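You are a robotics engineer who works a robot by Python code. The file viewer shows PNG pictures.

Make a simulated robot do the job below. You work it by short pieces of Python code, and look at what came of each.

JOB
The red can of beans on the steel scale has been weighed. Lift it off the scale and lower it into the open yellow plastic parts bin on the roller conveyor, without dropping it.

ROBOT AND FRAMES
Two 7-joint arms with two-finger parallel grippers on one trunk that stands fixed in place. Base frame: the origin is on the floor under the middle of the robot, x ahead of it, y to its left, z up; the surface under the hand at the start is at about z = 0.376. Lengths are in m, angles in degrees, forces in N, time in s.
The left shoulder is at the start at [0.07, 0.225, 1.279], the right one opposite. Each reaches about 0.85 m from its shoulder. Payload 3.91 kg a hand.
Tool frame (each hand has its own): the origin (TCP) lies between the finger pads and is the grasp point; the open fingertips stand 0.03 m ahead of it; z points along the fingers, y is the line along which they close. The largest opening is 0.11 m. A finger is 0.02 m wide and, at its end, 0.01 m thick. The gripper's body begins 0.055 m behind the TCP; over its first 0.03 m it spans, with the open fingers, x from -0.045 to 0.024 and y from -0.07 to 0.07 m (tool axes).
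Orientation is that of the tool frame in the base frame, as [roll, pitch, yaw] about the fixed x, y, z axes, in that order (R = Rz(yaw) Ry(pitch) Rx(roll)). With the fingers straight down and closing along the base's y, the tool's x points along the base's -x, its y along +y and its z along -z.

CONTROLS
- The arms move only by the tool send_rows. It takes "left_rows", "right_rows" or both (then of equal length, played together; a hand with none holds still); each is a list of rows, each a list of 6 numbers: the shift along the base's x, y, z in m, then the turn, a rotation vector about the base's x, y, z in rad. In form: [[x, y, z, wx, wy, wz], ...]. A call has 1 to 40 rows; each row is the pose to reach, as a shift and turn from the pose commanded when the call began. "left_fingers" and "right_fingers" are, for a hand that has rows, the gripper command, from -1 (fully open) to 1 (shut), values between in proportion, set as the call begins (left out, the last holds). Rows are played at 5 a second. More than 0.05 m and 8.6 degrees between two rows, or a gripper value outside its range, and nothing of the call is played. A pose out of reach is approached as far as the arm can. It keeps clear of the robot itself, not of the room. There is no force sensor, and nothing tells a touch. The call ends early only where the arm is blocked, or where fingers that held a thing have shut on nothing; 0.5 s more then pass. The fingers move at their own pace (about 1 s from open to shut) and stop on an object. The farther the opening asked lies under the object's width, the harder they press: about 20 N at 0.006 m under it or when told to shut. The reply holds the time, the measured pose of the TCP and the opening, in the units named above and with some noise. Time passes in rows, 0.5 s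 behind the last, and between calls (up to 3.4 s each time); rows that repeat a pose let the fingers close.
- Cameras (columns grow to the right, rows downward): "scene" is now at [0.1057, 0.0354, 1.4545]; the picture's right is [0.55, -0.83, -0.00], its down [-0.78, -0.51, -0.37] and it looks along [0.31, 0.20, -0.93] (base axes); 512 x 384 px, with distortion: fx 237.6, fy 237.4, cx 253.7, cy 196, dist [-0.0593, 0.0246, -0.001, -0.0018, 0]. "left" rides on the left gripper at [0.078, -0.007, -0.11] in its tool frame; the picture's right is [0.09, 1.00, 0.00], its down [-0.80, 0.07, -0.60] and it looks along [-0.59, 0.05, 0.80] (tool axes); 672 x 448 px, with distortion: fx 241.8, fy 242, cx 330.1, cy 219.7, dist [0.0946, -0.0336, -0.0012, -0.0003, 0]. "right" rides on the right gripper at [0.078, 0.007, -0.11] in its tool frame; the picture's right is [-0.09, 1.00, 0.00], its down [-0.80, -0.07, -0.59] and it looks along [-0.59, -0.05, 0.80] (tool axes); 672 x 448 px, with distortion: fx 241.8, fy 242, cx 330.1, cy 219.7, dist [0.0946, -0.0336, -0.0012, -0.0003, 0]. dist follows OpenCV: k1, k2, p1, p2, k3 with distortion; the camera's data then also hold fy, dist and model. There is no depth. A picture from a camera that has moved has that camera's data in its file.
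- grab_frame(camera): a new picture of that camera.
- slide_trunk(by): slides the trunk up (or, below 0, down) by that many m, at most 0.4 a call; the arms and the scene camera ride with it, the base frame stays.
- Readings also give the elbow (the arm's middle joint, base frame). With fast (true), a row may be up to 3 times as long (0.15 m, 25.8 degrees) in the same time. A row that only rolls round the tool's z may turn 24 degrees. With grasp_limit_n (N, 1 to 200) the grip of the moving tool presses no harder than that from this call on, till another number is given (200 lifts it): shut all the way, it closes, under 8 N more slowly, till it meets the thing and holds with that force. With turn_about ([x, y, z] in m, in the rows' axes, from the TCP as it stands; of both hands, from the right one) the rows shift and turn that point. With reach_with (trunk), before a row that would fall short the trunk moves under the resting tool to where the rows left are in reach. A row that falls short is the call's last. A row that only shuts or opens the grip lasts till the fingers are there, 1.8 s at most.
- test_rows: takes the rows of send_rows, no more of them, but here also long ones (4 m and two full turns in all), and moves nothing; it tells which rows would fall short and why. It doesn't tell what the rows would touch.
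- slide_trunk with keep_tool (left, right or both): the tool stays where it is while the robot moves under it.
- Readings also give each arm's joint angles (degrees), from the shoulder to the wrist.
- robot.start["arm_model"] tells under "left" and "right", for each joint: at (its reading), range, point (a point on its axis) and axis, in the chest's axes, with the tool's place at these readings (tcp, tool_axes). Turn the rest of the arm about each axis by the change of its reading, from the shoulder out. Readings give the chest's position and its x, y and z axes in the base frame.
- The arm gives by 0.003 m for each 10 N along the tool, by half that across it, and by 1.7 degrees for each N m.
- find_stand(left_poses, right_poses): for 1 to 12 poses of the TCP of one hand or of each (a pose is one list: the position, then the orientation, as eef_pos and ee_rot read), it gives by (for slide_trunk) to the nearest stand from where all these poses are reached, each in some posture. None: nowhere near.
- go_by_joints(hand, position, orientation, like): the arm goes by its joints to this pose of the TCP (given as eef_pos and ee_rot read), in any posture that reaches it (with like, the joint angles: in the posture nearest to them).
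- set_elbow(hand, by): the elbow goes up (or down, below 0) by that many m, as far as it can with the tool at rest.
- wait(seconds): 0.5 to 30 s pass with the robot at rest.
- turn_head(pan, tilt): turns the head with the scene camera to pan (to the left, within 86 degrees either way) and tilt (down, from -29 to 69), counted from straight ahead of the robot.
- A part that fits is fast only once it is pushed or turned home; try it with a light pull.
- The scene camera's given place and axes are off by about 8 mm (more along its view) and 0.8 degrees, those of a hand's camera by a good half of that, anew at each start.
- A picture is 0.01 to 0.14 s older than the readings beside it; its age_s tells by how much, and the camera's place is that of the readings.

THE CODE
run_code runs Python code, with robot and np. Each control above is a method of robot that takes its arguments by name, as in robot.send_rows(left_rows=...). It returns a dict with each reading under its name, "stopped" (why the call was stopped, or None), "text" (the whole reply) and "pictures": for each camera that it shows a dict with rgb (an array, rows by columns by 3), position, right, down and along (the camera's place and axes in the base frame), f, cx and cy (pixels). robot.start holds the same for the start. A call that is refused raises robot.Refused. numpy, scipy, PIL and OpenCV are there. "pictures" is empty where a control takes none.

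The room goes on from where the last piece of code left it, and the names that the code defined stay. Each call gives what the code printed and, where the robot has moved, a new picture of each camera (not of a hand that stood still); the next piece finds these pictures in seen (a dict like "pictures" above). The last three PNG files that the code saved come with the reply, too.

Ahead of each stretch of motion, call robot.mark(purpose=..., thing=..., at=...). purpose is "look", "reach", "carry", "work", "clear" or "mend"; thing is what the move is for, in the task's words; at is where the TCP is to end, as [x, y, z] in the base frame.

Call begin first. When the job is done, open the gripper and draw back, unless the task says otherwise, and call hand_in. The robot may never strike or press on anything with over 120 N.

Request:
begin()

```text
The code runs in /workdir/runs/start0.
clock: 0.0
left_eef_pos: [0.4571, 0.4109, 1.274]
left_ee_rot: [-179.8, 0.0, 180.0]
left_grip_width: 0.1101
left_joint angles: [-15.1, 144.9, 15.4, 87.0, -83.9, 52.5, 105.7]
left_elbow: [0.1537, 0.3927, 1.5122]
right_eef_pos: [0.3761, -0.0069, 1.1741]
right_ee_rot: [-179.9, -0.1, 180.0]
right_grip_width: 0.1099
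right_joint angles: [138.6, 15.5, -108.8, 112.7, -66.5, 41.0, -172.0]
right_elbow: [0.2684, -0.2849, 1.4945]
trunk travel left (down, up): [-0.774, 0.166]
chest position: [0.0047, 0.0018, 1.279]
chest axes: [[1.0, 0.0, -0.0035], [0.0, 1.0, -0.0014], [0.0035, 0.0014, 1.0]]
head pan, tilt: [33.4, 68.2]
at 0 s; pictures: scene, right, left
```

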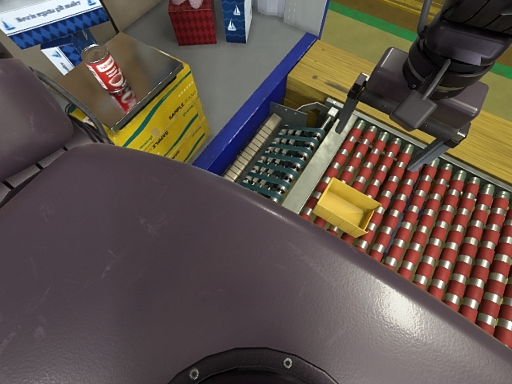

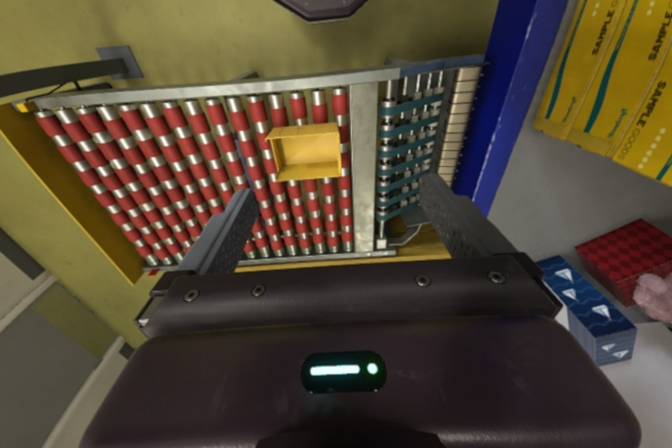

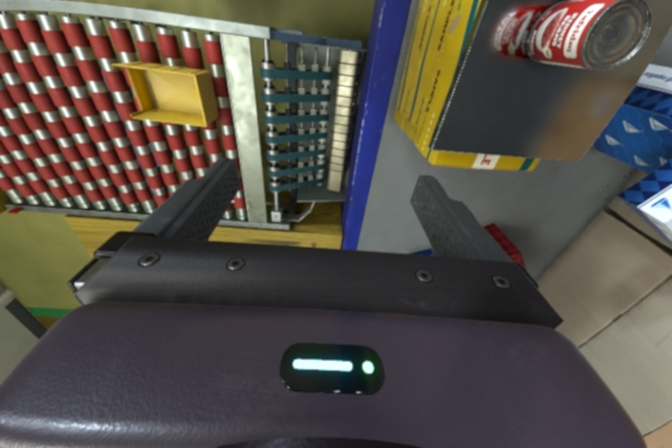

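```python
import cv2
from PIL import Image
S=robot.start
print({k:v for k,v in S.items() if k not in('pictures','text')})
for k,p in S['pictures'].items():
    print(k,{a:b for a,b in p.items() if a!='rgb'})
def save(p,name,box=None,sc=2):
    im=Image.fromarray(np.asarray(p['rgb']).astype(np.uint8))
    if box: im=im.crop(box)
    im=im.resize((int(im.width*sc),int(im.height*sc)),Image.LANCZOS); im.save(name)
P0=S['pictures']
save(P0['scene'],'s.png',sc=3);save(P0['left'],'l.png',sc=2.3);save(P0['right'],'r.png',sc=2.3)
```

```text
{'stopped': None, 'clock': 0.0, 'left_eef_pos': [0.4571, 0.4109, 1.274], 'left_ee_rot': [-179.8, 0.0, 180.0], 'left_grip_width': 0.1101, 'left_joint angles': [-15.1, 144.9, 15.4, 87.0, -83.9, 52.5, 105.7], 'left_elbow': [0.1537, 0.3927, 1.5122], 'right_eef_pos': [0.3761, -0.0069, 1.1741], 'right_ee_rot': [-179.9, -0.1, 180.0], 'right_grip_width': 0.1099, 'right_joint angles': [138.6, 15.5, -108.8, 112.7, -66.5, 41.0, -172.0], 'right_elbow': [0.2684, -0.2849, 1.4945], 'trunk travel left (down, up)': [-0.774, 0.166], 'chest position': [0.0047, 0.0018, 1.279], 'chest axes': [[1.0, 0.0, -0.0035], [0.0, 1.0, -0.0014], [0.0035, 0.0014, 1.0]], 'head pan, tilt': [33.4, 68.2], 'arm_model': {'left': {'at': [-15.11, 144.85, 15.4, 87.02, -83.87, 52.47, 105.66], 'range': [[-66.0, 170.0], [-23.0, 147.0], [-147.0, 147.0], [2.0, 144.0], [-84.0, 84.0], [-115.0, 115.0], [-172.0, 172.0]], 'point': [[0.0655, 0.1532, 0.0006], [0.0655, 0.2232, 0.0007], [0.0844, 0.2749, 0.0719], [0.148, 0.3912, 0.236], [0.4307, 0.3497, 0.235], [0.447, 0.407, 0.1895], [0.4473, 0.4071, 0.1345]], 'axis': [[0.0, -1.0, -0.0014], [0.9663, 0.0004, -0.2573], [-0.2104, -0.5746, -0.791], [0.1138, 0.7892, -0.6035], [-0.1597, -0.5851, -0.7951], [-0.9628, 0.27, -0.0054], [-0.0061, -0.0019, 1.0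]], 'slides': [False, False, False, False, False, False, False], 'tcp': [0.4482, 0.4074, -0.0005], 'tool_axes': [[-1.0, 0.0001, -0.0061], [0.0, 1.0, 0.0019], [0.0061, 0.0019, -1.0]]}, 'right': {'at': [138.59, 15.52, -108.8, 112.7, -66.52, 40.97, -171.99], 'range': [[-66.0, 170.0], [-23.0, 147.0], [-147.0, 147.0], [2.0, 144.0], [-84.0, 84.0], [-115.0, 115.0], [-172.0, 172.0]], 'point': [[0.0655, -0.1568, 0.0002], [0.0655, -0.2268, 0.0001], [0.1226, -0.251, 0.0653], [0.2641, -0.2892, 0.217], [0.3168, -0.0177, 0.1452], [0.3658, -0.0107, 0.0889], [0.3662, -0.0106, 0.0339]], 'axis': [[0.0, -1.0, -0.0014], [0.7523, 0.0009, -0.6588], [0.6348, -0.2686, 0.7245], [-0.6554, 0.3095, 0.689], [0.7436, 0.1042, 0.6605], [-0.1395, 0.9902, 0.0008], [0.0063, 0.0017, -1.0]], 'slides': [False, False, False, False, False, False, False], 'tcp': [0.367, -0.0104, -0.1011], 'tool_axes': [[-1.0, -0.0001, -0.0063], [-0.0001, 1.0, 0.0017], [0.0063, 0.0017, -1.0]]}}}
scene {'position': array([0.1057, 0.0354, 1.4545]), 'right': array([ 5.502e-01, -8.350e-01, -8.000e-04]), 'down': array([-0.7765, -0.5113, -0.3682]), 'along': array([ 0.307 ,  0.2032, -0.9298]), 'f': 237.6, 'cx': 253.7, 'cy': 196.0, 'fy': 237.4, 'dist': array([-0.0593,  0.0246, -0.001 , -0.0018,  0.    ]), 'model': 'radial', 'age_s': 0.037}
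right {'position': array([2.9790e-01, 1.0000e-04, 1.2857e+00]), 'right': array([ 8.670e-02,  9.962e-01, -6.000e-04]), 'down': array([ 0.8019, -0.0695,  0.5934]), 'along': array([ 0.5911, -0.052 , -0.8049]), 'f': 241.8, 'cx': 330.1, 'cy': 219.7, 'fy': 242.0, 'dist': array([ 0.0946, -0.0336, -0.0012, -0.0003,  0.    ]), 'model': 'radial', 'age_s': 0.016}
left {'position': array([0.3799, 0.4045, 1.384 ]), 'right': array([-8.730e-02,  9.962e-01, -9.000e-04]), 'down': array([0.8019, 0.0708, 0.5934]), 'along': array([ 0.5911,  0.0511, -0.8049]), 'f': 241.8, 'cx': 330.1, 'cy': 219.7, 'fy': 242.0, 'dist': array([ 0.0946, -0.0336, -0.0012, -0.0003,  0.    ]), 'model': 'radial', 'age_s': 0.017}
at 0 s; pictures: s.png, l.png, r.png
```

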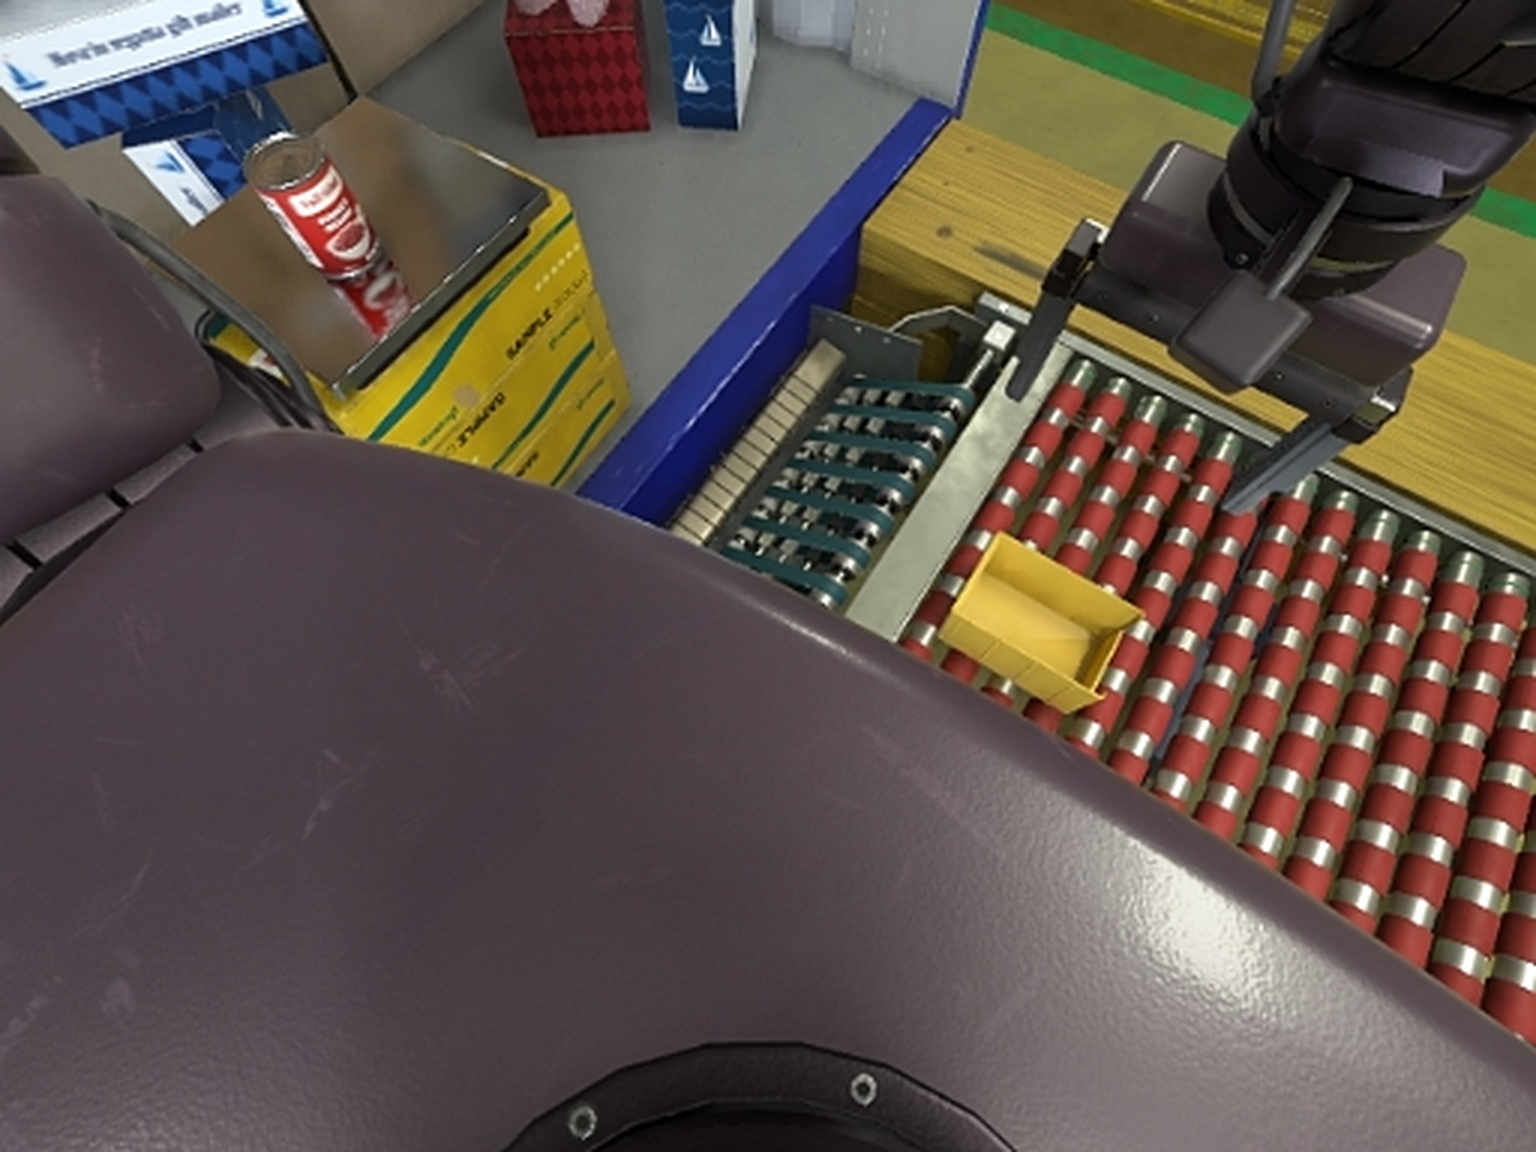

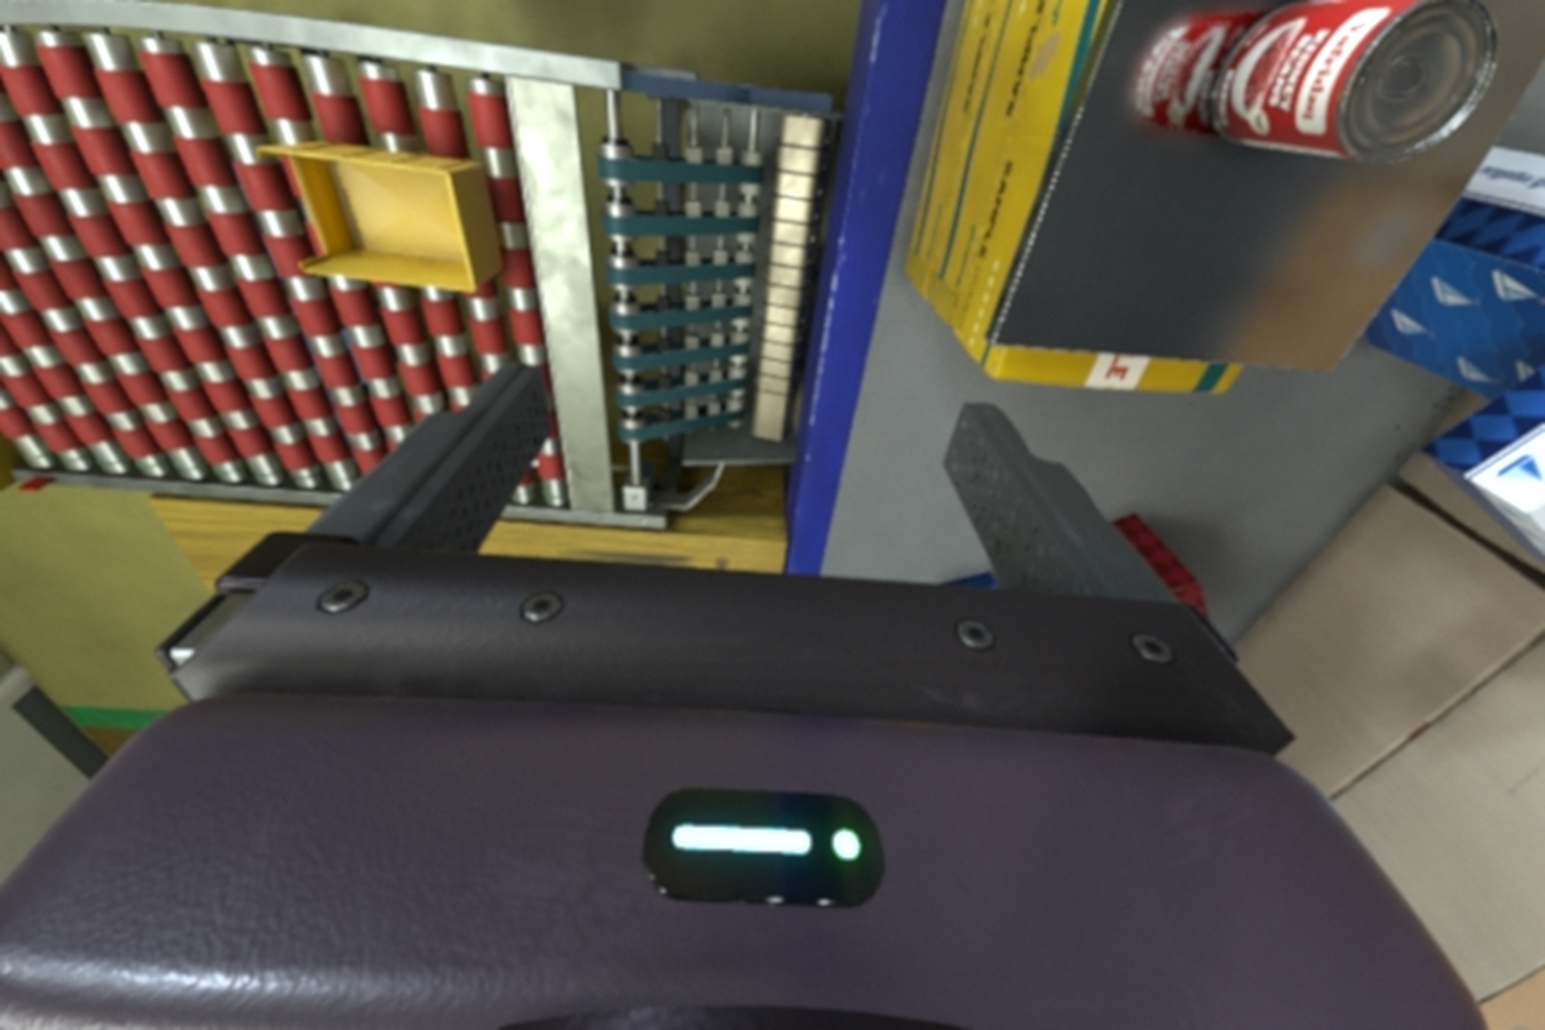

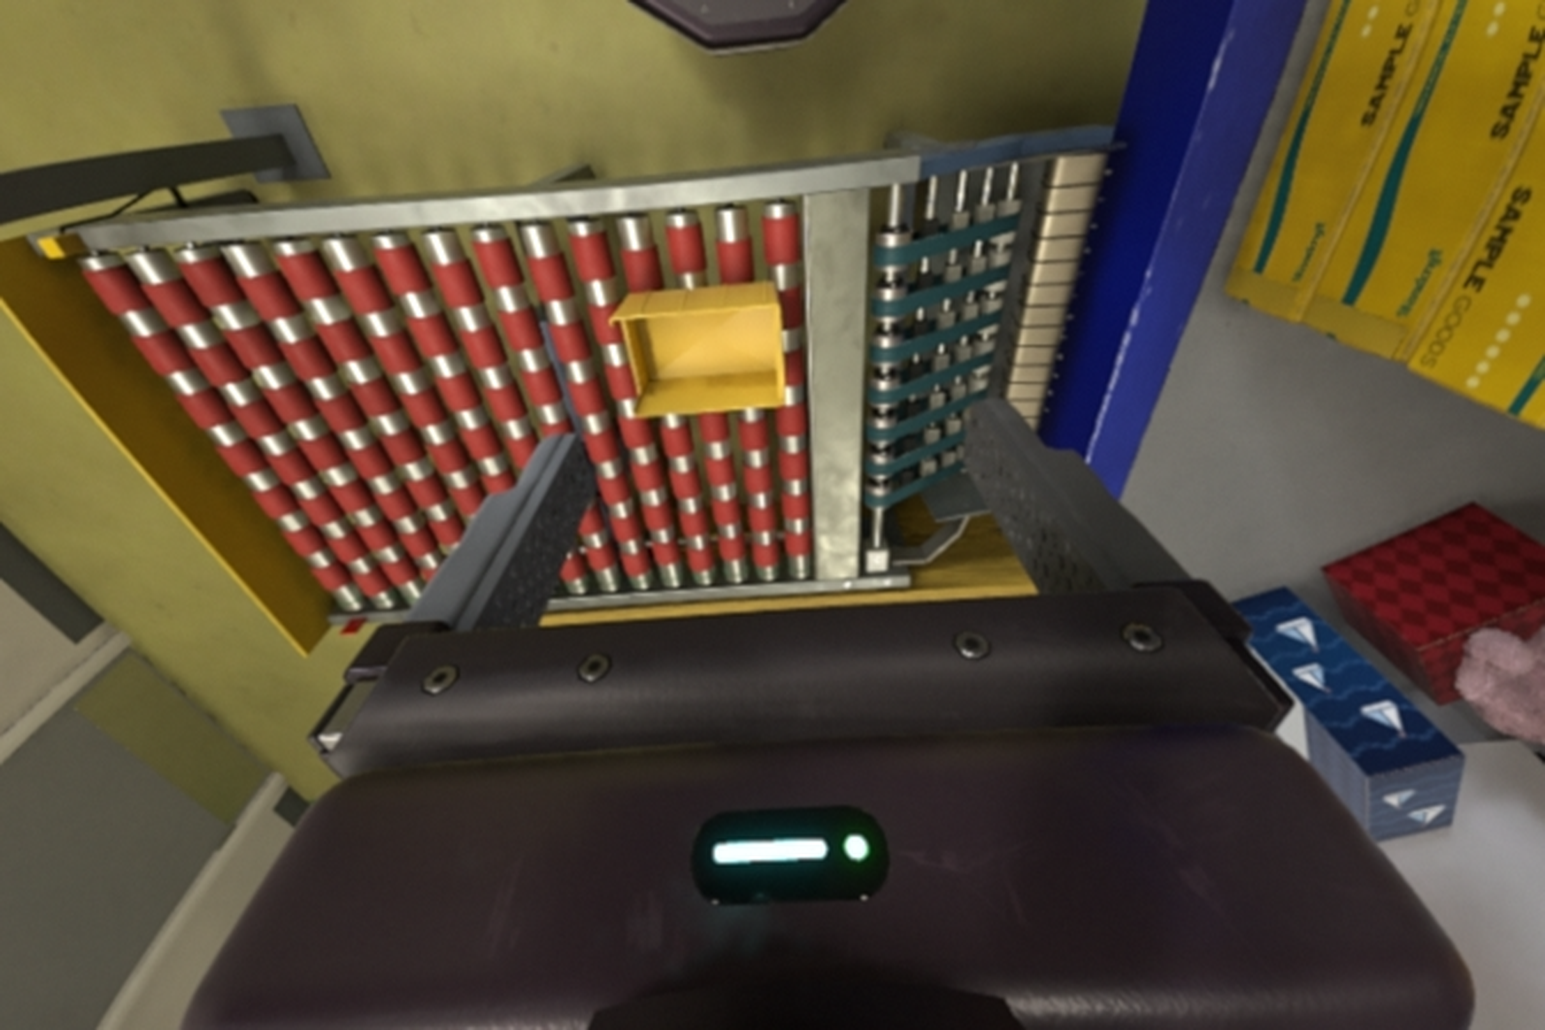

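```python
from scipy.spatial.transform import Rotation as Rot
from PIL import ImageDraw
def Km(p): return np.array([[p['f'],0,p['cx']],[0,p.get('fy',p['f']),p['cy']],[0,0,1.]])
def Rc(p): return np.array([p['right'],p['down'],p['along']],float)
def ray(p,uv):
    n=cv2.undistortPointsIter(np.array([[uv]],float),Km(p),np.array(p['dist'],float),None,None,(3,100,1e-10))[0,0]
    d=Rc(p).T@np.array([n[0],n[1],1]); return np.array(p['position'],float),d/np.linalg.norm(d)
def proj(p,X):
    X=np.atleast_2d(X).astype(float); c=(X-p['position'])@Rc(p).T
    return cv2.projectPoints(c,np.zeros(3),np.zeros(3),Km(p),np.array(p['dist'],float))[0][:,0]
def tri(obs):
    A=np.zeros((3,3));b=np.zeros(3)
    for p,uv in obs:
        o,d=ray(p,uv);M=np.eye(3)-np.outer(d,d);A+=M;b+=M@o
    X=np.linalg.solve(A,b)
    return X.round(4),[ (proj(p,X)[0]-uv).round(1) for p,uv in obs]
def onz(p,uv,z):
    o,d=ray(p,uv);return o+d*(z-o[2])/d[2]
def crop(p,name,box,sc,step=10,lines=None):
    im=Image.fromarray(np.asarray(p['rgb']).astype(np.uint8)).crop(box)
    im=im.resize((im.width*sc,im.height*sc),Image.BICUBIC);d=ImageDraw.Draw(im)
    for u in range(-(-box[0]//step)*step,box[2],step):
        x=(u-box[0]+.5)*sc;d.line([x,0,x,10],fill='white');d.text((x+2,10),str(u),fill='white')
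    for v in range(-(-box[1]//step)*step,box[3],step):
        y=(v-box[1]+.5)*sc;d.line([0,y,10,y],fill='white');d.text((12,y-5),str(v),fill='white')
    for L in lines or []:
        q=(proj(p,L)-box[:2]+.5)*sc; d.line([tuple(a) for a in q],fill=(0,255,0),width=1)
    im.save(name)
crop(P0['scene'],'a.png',(300,165,395,250),11)
crop(P0['left'],'b.png',(105,50,225,135),10)
crop(P0['right'],'c.png',(255,112,355,192),11)
```

```text
at 0 s; pictures: a.png, b.png, c.png
```

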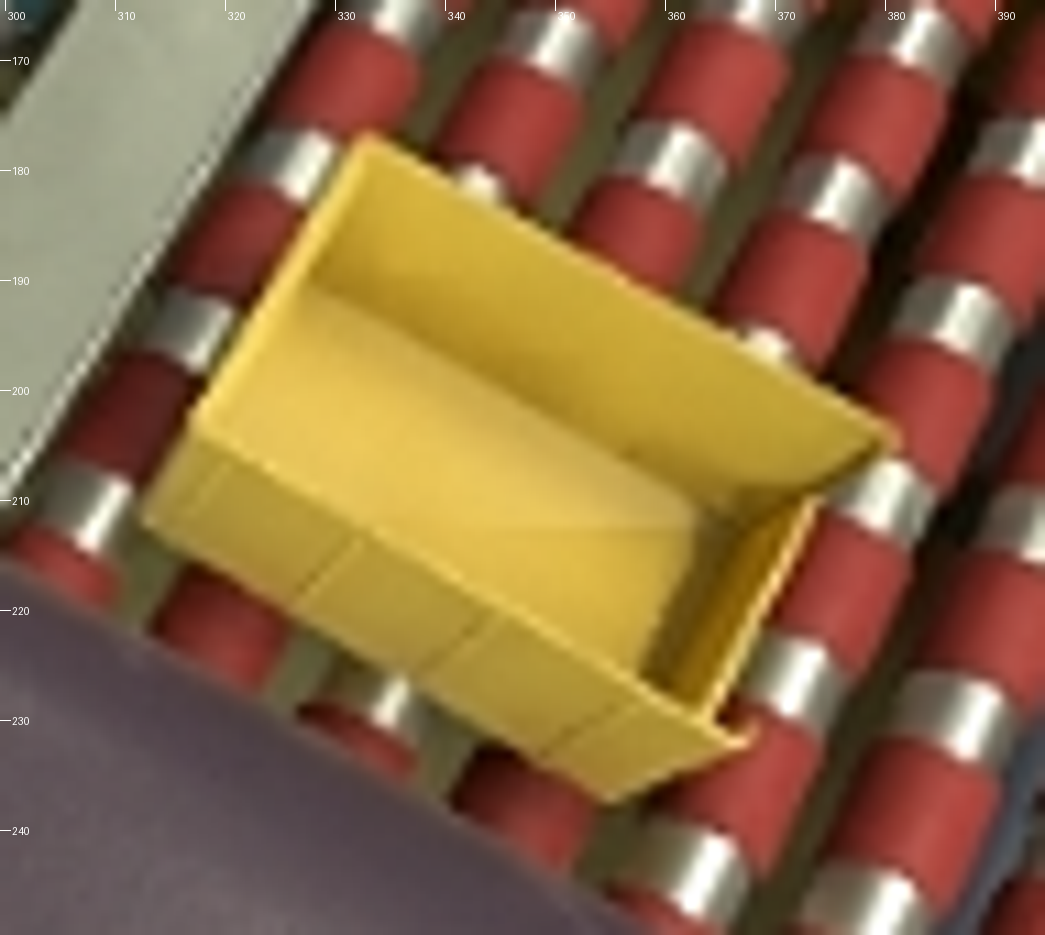

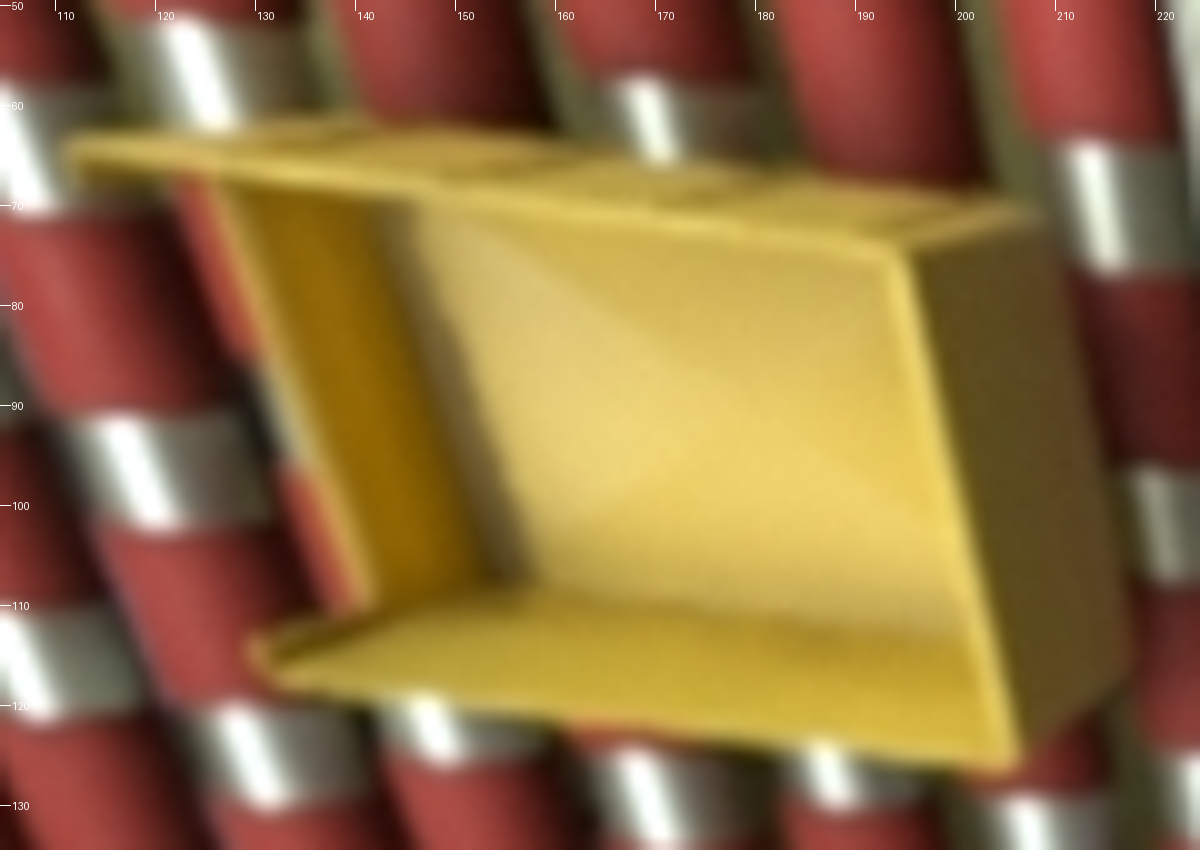

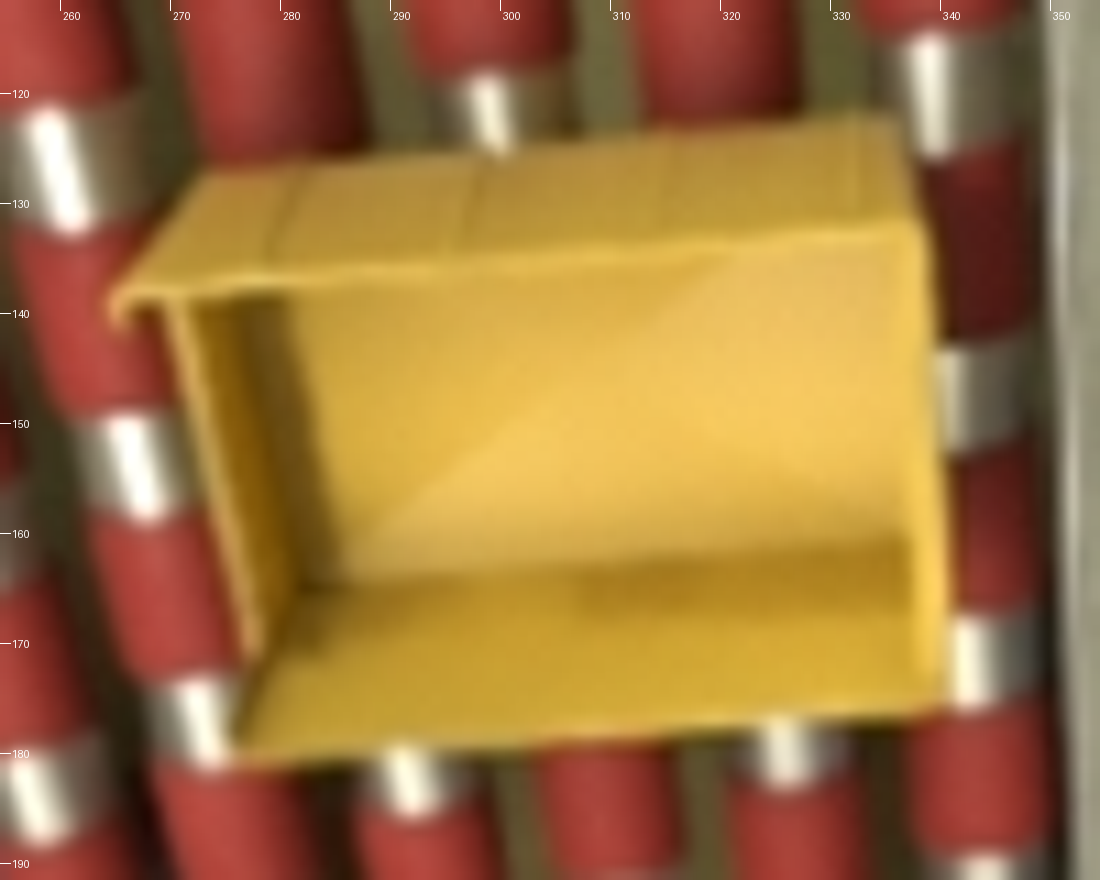

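```python
crop(P0['scene'],'d.png',(45,20,205,145),8)
crop(P0['left'],'e.png',(420,0,672,180),5)
```

```text
at 0 s; pictures: d.png, e.png
```

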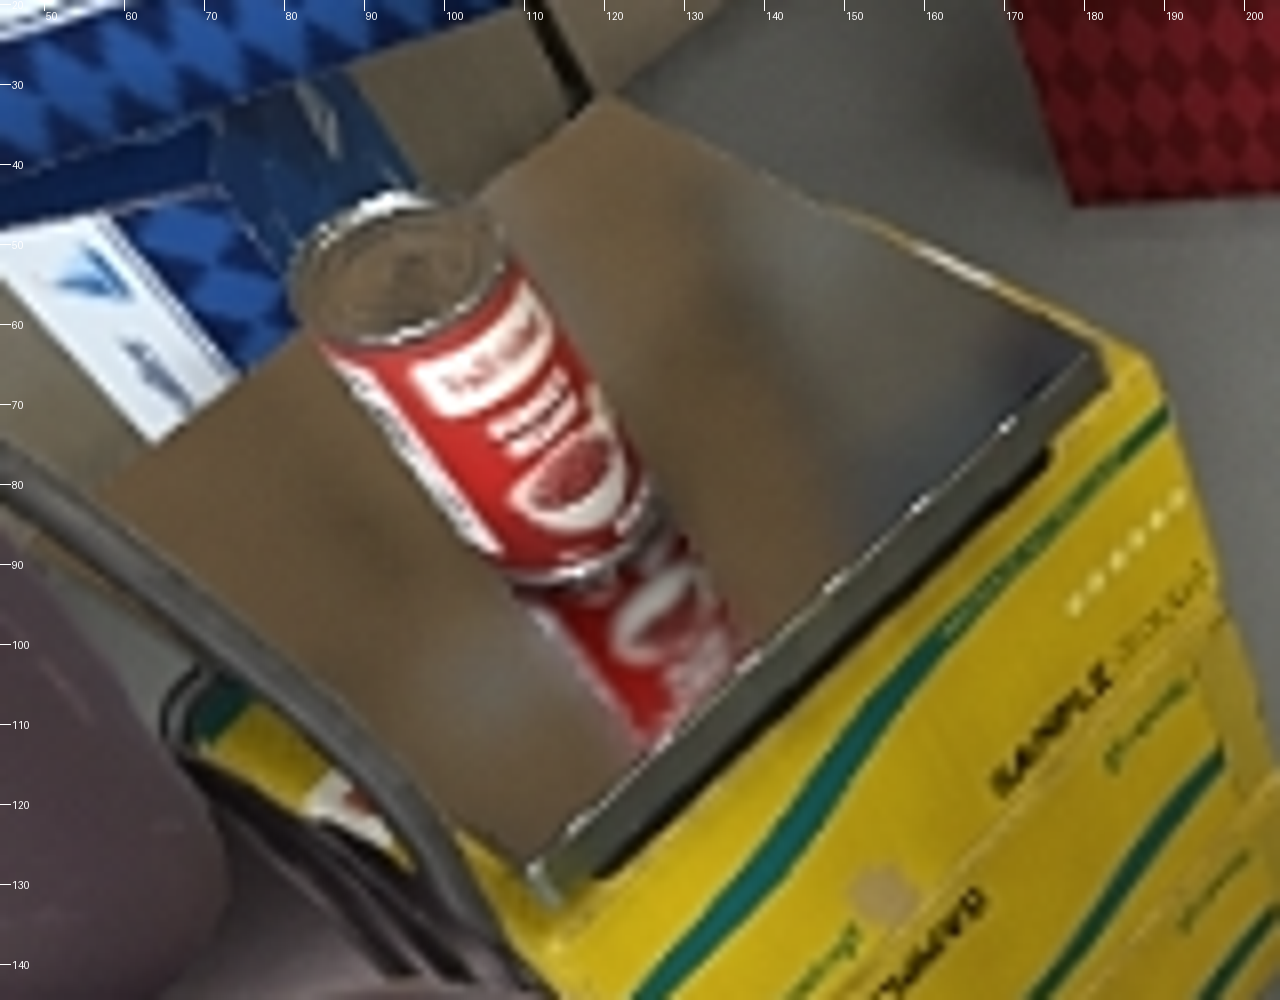

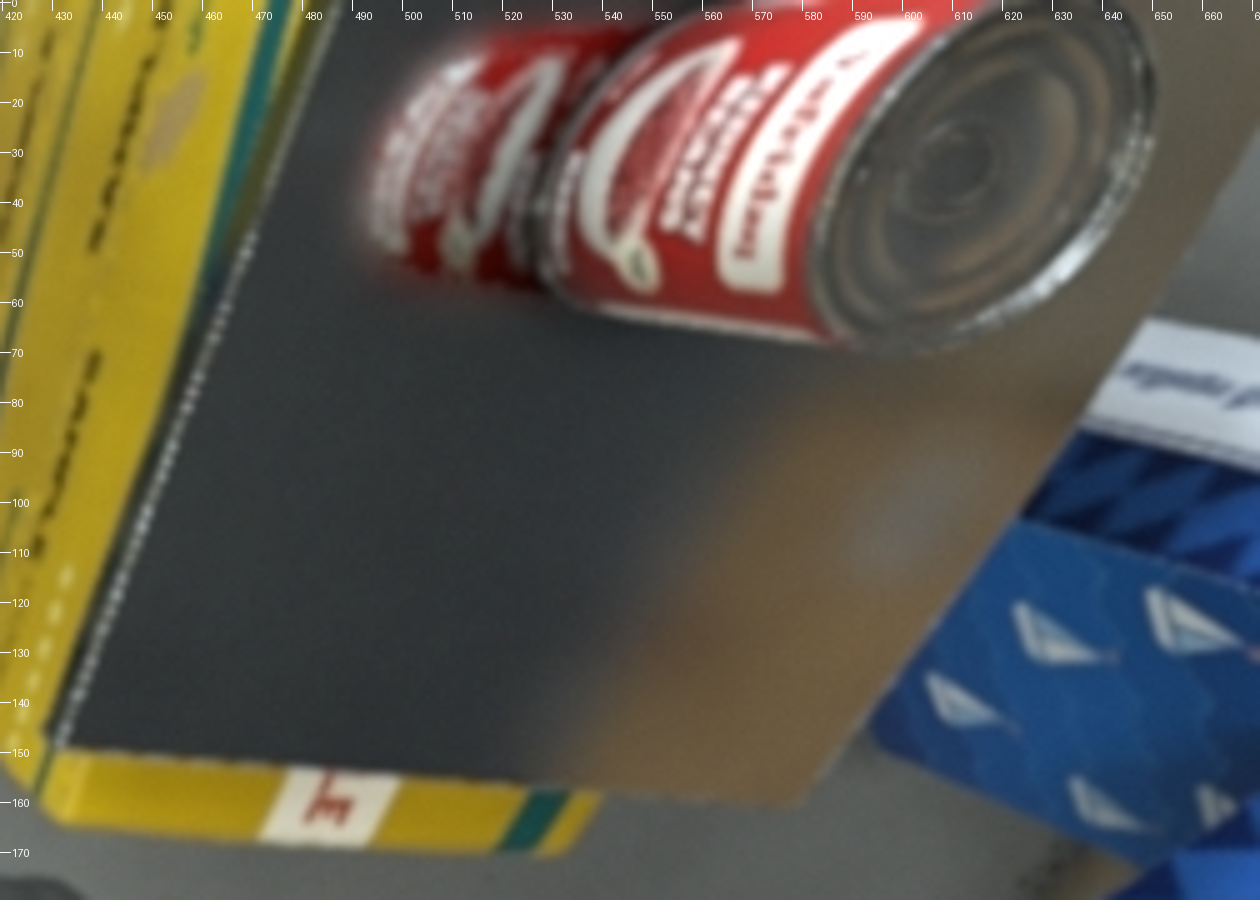

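```python
s,l,r=P0['scene'],P0['left'],P0['right']
pts={
'can top':[(s,(95,53)),(l,(611,33))],
'scale far right':[(s,(181,63)),(l,(431,149))],
'scale far left':[(s,(120,30.5)),(l,(579,161))],
'bin top near-left':[(s,(317.3,202.3)),(l,(194.3,74.6)),(r,(337.5,132.3))],
'bin top far-left':[(s,(333,177)),(l,(205.3,125.3)),(r,(339.7,175.7))],
'bin top near-right':[(s,(367,231.7)),(l,(111.5,64.5)),(r,(265,138.5))],
'bin top far-right':[(s,(380.5,204.3)),(l,(131,117)),(r,(276,180.7))],
'bin bot near-left':[(s,(312.5,211.5)),(l,(208,70)),(r,(336,122.3))],
'bin bot near-right':[(s,(355,237.5)),(r,(273,127))],
'bin floor far right':[(s,(363,211)),(l,(158,108)),(r,(286,164.5))],
'lip far':[(s,(373.5,210)),(l,(141.5,110)),(r,(278,171))],
'lip near':[(s,(363.5,229)),(l,(126,67)),(r,(270,139))],
}
T={}
for k,o in pts.items():
    X,e=tri(o);T[k]=X;print(k,X,e)
zs=T['scale far right'][2]
print(onz(s,(111,128),zs))
zt=T['can top'][2]
for uv in[(581,50),(600,70),(632,57),(650,25),(640,2),(600,13)]:
    X=onz(l,uv,zt);print(X,np.linalg.norm(X-onz(l,(611,33),zt)))
```

```text
can top [0.3584 0.7194 1.0203] [array([-2.2, -0.7]), array([-6.1,  2.7])]
scale far right [0.5453 0.6173 0.9028] [array([-1.6,  0.4]), array([-2.4,  1.9])]
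scale far left [0.5442 0.894  0.9174] [array([-2.3, -0.5]), array([-5.1,  1.5])]
bin top near-left [0.5247 0.0046 0.5279] [array([-1.9,  1.3]), array([-1.9,  3.8]), array([ 0.7, -1. ])]
bin top far-left [0.6682 0.0017 0.5265] [array([-1.8,  1.1]), array([-1.8,  3.2]), array([ 0.4, -1. ])]
bin top near-right [ 0.5247 -0.2211  0.5285] [array([-2.2,  0.8]), array([-1.8,  3.6]), array([-0.1, -1. ])]
bin top far-right [ 0.6652 -0.221   0.5314] [array([-2.1,  0.3]), array([-1.5,  2.8]), array([-0.7, -1.2])]
bin bot near-left [5.250e-01 2.000e-04 4.146e-01] [array([-2.1,  0.8]), array([-1.8,  3.7]), array([ 0.1, -1.1])]
bin bot near-right [ 0.5189 -0.2138  0.4437] [array([-0.8, -0.4]), array([-1. ,  0.1])]
bin floor far right [ 0.6602 -0.1999  0.4138] [array([-1.4,  0.6]), array([-1.2,  2.4]), array([ 0.1, -0.9])]
lip far [ 0.658  -0.2219  0.4714] [array([-2.1,  0.6]), array([-1.6,  2.9]), array([-0.4, -1. ])]
lip near [ 0.5374 -0.2124  0.494 ] [array([-3. ,  1.8]), array([-3.1,  5.2]), array([ 0.9, -1.2])]
[0.23789725 0.61460346 0.9028    ]
[0.37402528 0.70083739 1.0203    ] 0.030495862106496262
[0.39139094 0.73767978 1.0203    ] 0.03839503326309167
[0.37460402 0.76732207 1.0203    ] 0.046704539043773384
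[0.34148003 0.76687857 1.0203    ] 0.04422757407065613
[0.32329177 0.73996635 1.0203    ] 0.03532125557666043
[0.33941185 0.6997434  1.0203    ] 0.029650170824335992
at 0 s; pictures: none, as the robot has not moved
```

```python
more={
'white block':[(s,(1001/3-.33,331/3-.33)),(l,(634/2.3-.28,497/2.3-.28)),(r,(877/2.3-.28,560/2.3-.28))],
'far rail end':[(s,(985/3-.33,291/3-.33)),(l,(667/2.3-.28,528/2.3-.28)),(r,(910/2.3-.28,586/2.3-.28))],
'near rail end':[(l,(618/2.3-.28,86/2.3-.28)),(r,(920/2.3-.28,178/2.3-.28))],
'box bottom corner':[(s,(632/3-.33,400/3-.33)),(l,(906/2.3-.28,270/2.3-.28)),(r,(1228/2.3-.28,288/2.3-.28))],
'red box corner':[(s,(537/3-.33,137/3-.33)),(l,(1137/2.3-.28,515/2.3-.28)),(r,(1474/2.3-.28,503/2.3-.28))],
'red box corner2':[(s,(650/3-.33,130/3-.33)),(r,(1322/2.3-.28,570/2.3-.28))],
'plate far right':[(s,(1074/3-.33,349/3-.33)),(l,(570/2.3-.28,510/2.3-.28)),(r,(815/2.3-.28,579/2.3-.28))],
'plate near right':[(l,(505/2.3-.28,77/2.3-.28)),(r,(804/2.3-.28,195/2.3-.28))],
'plate near left':[(l,(573/2.3-.28,85/2.3-.28)),(r,(868/2.3-.28,188/2.3-.28))],
'red tab':[(l,(35/2.3-.28,483/2.3-.28)),(r,(352/2.3-.28,626/2.3-.28))],
}
for k,o in more.items():
    X,e=tri(o);T[k]=X;print(k,X,e)
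zt=T['box bottom corner'][2]
for uv in[(880,40),(845,220),(800,500)]:print('table edge',onz(l,np.array(uv)/2.3,zt))
for uv in[(1225,30),(1160,250),(1095,440)]:print('table edge',onz(r,np.array(uv)/2.3,zt))
print('post',onz(r,(285/2.3,150/2.3),0))
def ori(tilt,yaw):
    # fingers lean forward by tilt toward azimuth yaw
    R0=Rot.from_matrix(np.diag([-1,1,-1.]))
    return Rot.from_euler('z',yaw,degrees=True)*Rot.from_euler('y',-tilt,degrees=True)*R0
def pose(p,R): return [float(a) for a in list(p)+list(R.as_euler('xyz',degrees=True))]
print(ori(30,0).as_matrix())
for tilt in(0,10,20,30,40):
    for yaw in (0,-20):
        a=robot.find_stand(left_poses=[pose([0.595,-0.09,0.495],ori(tilt,yaw))])
        print('bin',tilt,yaw,a['text'])
    for yaw in (0,30,60):
        a=robot.find_stand(left_poses=[pose([0.358,0.72,0.99],ori(tilt,yaw))])
        print('can',tilt,yaw,a['text'])
```

```text
white block [1.1271 0.1824 0.3886] [array([-2.4,  2.4]), array([-1.6,  2.5]), array([0.4, 0.7])]
far rail end [1.2075 0.2545 0.3875] [array([-2.2,  1.5]), array([-1.3,  2.1]), array([-0.3,  0.1])]
near rail end [0.4142 0.208  0.3966] [array([-0.4,  2.7]), array([ 0.8, -2.8])]
box bottom corner [0.6053 0.6506 0.4239] [array([-2.2,  1.3]), array([-2.8,  2.7]), array([0.8, 0.6])]
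red box corner [1.0718 1.2802 0.3882] [array([-1.7,  0.8]), array([-2.2,  1.1]), array([0.3, 0.6])]
red box corner2 [1.1723 1.021  0.4427] [array([-0.2,  0.9]), array([0.4, 1. ])]
plate far right [1.1633 0.0468 0.3977] [array([-1.8,  1.9]), array([-1.1,  1.7]), array([0.2, 0.7])]
plate near right [0.4208 0.052  0.3841] [array([-0.2,  2.4]), array([ 0.4, -2.4])]
plate near left [0.4207 0.1418 0.3783] [array([-0.4,  2.8]), array([ 0.7, -2.9])]
red tab [ 1.1538 -0.9448  0.4386] [array([-1.6,  1.5]), array([ 1. , -1.6])]
table edge [0.33132927 0.55559847 0.4239    ]
table edge [0.53409908 0.54893867 0.4239    ]
table edge [1.06337315 0.55068027 0.4239    ]
table edge [0.3104689  0.52931472 0.4239    ]
table edge [0.54121557 0.53701145 0.4239    ]
table edge [0.84194234 0.53365582 0.4239    ]
post [ 0.34324303 -0.89670964  0.        ]
[[-0.8660254  0.         0.5      ]
 [ 0.         1.         0.       ]
 [-0.5        0.        -0.8660254]]
bin 0 0 by: None
bin 0 -20 by: None
can 0 0 by: -0.1
can 0 30 by: -0.1
can 0 60 by: -0.1
bin 10 0 by: None
bin 10 -20 by: None
can 10 0 by: -0.1
can 10 30 by: -0.1
can 10 60 by: -0.1
bin 20 0 by: -0.5
bin 20 -20 by: -0.6
can 20 0 by: -0.1
can 20 30 by: 0.0
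can 20 60 by: 0.0
bin 30 0 by: -0.5
bin 30 -20 by: -0.5
can 30 0 by: -0.1
can 30 30 by: 0.0
can 30 60 by: 0.0
bin 40 0 by: -0.5
bin 40 -20 by: -0.5
can 40 0 by: -0.1
can 40 30 by: 0.0
can 40 60 by: 0.0
at 0 s; pictures: scene
```

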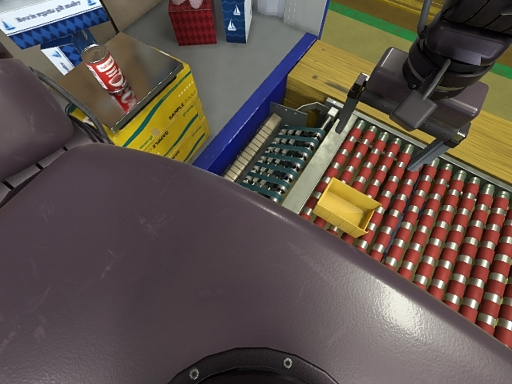

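```python
print('far wall',onz(s,(955/3,115/3),0.42))
robot.mark(purpose='look',thing='red can of beans on the steel scale',at=S['left_eef_pos'])
a=robot.turn_head(pan=66,tilt=28)
print(a['text'])
s1=a['pictures'].get('scene') or robot.grab_frame(camera='scene')['pictures']['scene']
save(s1,'s.png',sc=3)
```

```text
far wall [1.61164487 0.51850669 0.42      ]
clock: 1.5
left_eef_pos: [0.457, 0.4112, 1.274]
left_ee_rot: [-179.8, 0.0, 180.0]
left_grip_width: 0.1101
left_joint angles: [-15.2, 144.9, 15.3, 86.9, -83.9, 52.6, 105.5]
left_elbow: [0.153, 0.393, 1.5147]
right_eef_pos: [0.376, -0.0072, 1.174]
right_ee_rot: [-179.9, -0.2, 180.0]
right_grip_width: 0.1099
right_joint angles: [138.6, 15.5, -108.8, 112.7, -66.6, 41.0, -172.0]
right_elbow: [0.2684, -0.2849, 1.4945]
trunk travel left (down, up): [-0.774, 0.166]
chest position: [0.0047, 0.0018, 1.279]
chest axes: [[1.0, 0.0, -0.0035], [0.0, 1.0, -0.0014], [0.0035, 0.0014, 1.0]]
head pan, tilt: [66.0, 28.0]
at 1 s; pictures: scene, s.png
```

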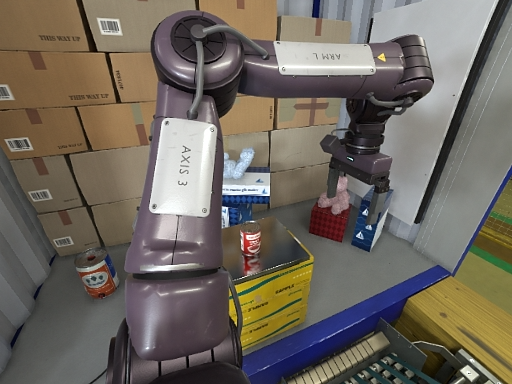

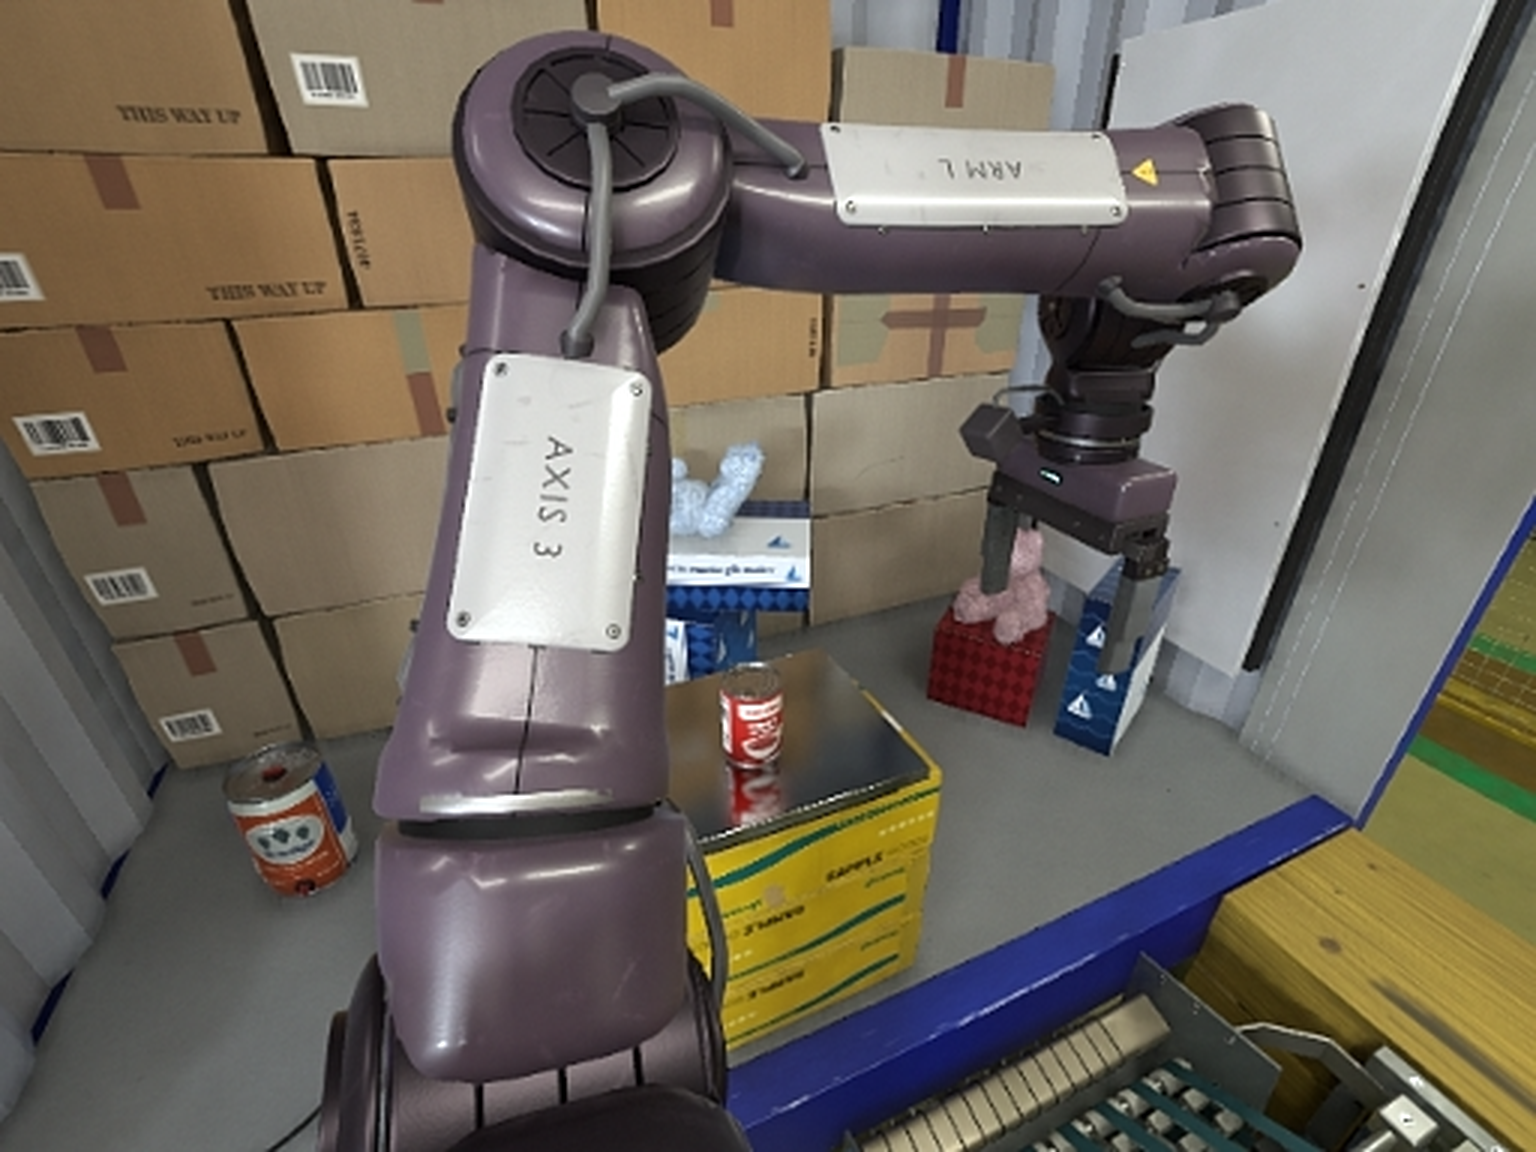

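```python
print({k:v for k,v in s1.items() if k!='rgb'})
crop(s1,'a.png',(220,205,320,290),11)
def Rof(e): return Rot.from_euler('xyz',e,degrees=True)
cmd={'left':(np.array(a['left_eef_pos']),Rof(a['left_ee_rot'])),'right':(np.array(a['right_eef_pos']),Rof(a['right_ee_rot']))}
from math import comb
def mkrows(hand,ctrl,R1,n,rot_end=1.0,start=None):
    p0,R0=start or cmd[hand]
    C=np.array([p0]+[np.array(c,float) for c in ctrl]);m=len(C)-1
    rv=(R1*R0.inv()).as_rotvec();rows=[]
    for i in range(1,n+1):
        t=i/n;u=t*t*(3-2*t)
        p=sum(comb(m,k)*u**k*(1-u)**(m-k)*C[k] for k in range(m+1))
        tr=min(1,t/rot_end);w=tr*tr*(3-2*tr)
        rows.append([float(x) for x in list(p-p0)+list(rv*w)])
    d=np.diff(np.vstack([np.zeros(6),rows]),axis=0)
    print(hand,'max step',np.linalg.norm(d[:,:3],axis=1).max().round(4),np.degrees(np.linalg.norm(d[:,3:],axis=1).max()).round(1))
    return rows
AM=S['arm_model']
def fk(hand,q):
    m=AM[hand];R=np.eye(3);t=np.zeros(3);P=[]
    for i in range(7):
        ax=np.array(m['axis'][i]);ax=ax/np.linalg.norm(ax);pt=np.array(m['point'][i])
        P.append(R@pt+t)
        Ri=Rot.from_rotvec(ax*np.radians(q[i]-m['at'][i])).as_matrix()
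        t=R@(pt-Ri@pt)+t;R=R@Ri
    return R@np.array(m['tcp'])+t,R@np.array(m['tool_axes']).T,np.array(P)
G=np.array([0.358,0.72,0.995])
for tilt in (25,30):
  for yaw in (20,40,55):
    R=ori(tilt,yaw);pre=G-R.as_matrix()[:,2]*0.13
    rows=mkrows('left',[[0.38,0.60,1.25],pre],R,16)
    rows.append(list(map(float,G-cmd['left'][0]))+rows[-1][3:])
    print(tilt,yaw,robot.test_rows(left_rows=rows)['text'])
```

```text
{'position': array([0.0962, 0.094 , 1.5134]), 'right': array([ 0.9139, -0.406 , -0.0027]), 'down': array([-0.1935, -0.4297, -0.882 ]), 'along': array([ 0.3569,  0.8066, -0.4712]), 'f': 237.6, 'cx': 253.7, 'cy': 196.0, 'fy': 237.4, 'dist': array([-0.0593,  0.0246, -0.001 , -0.0018,  0.    ]), 'model': 'radial', 'age_s': 0.041}
left max step 0.0342 3.0
25 20 every row is in reach
left max step 0.0327 4.4
25 40 every row is in reach
left max step 0.0317 5.6
25 55 every row is in reach
left max step 0.0345 3.4
30 20 every row is in reach
left max step 0.0328 4.6
30 40 every row is in reach
left max step 0.0315 5.8
30 55 every row is in reach
at 1 s; pictures: scene, a.png
```

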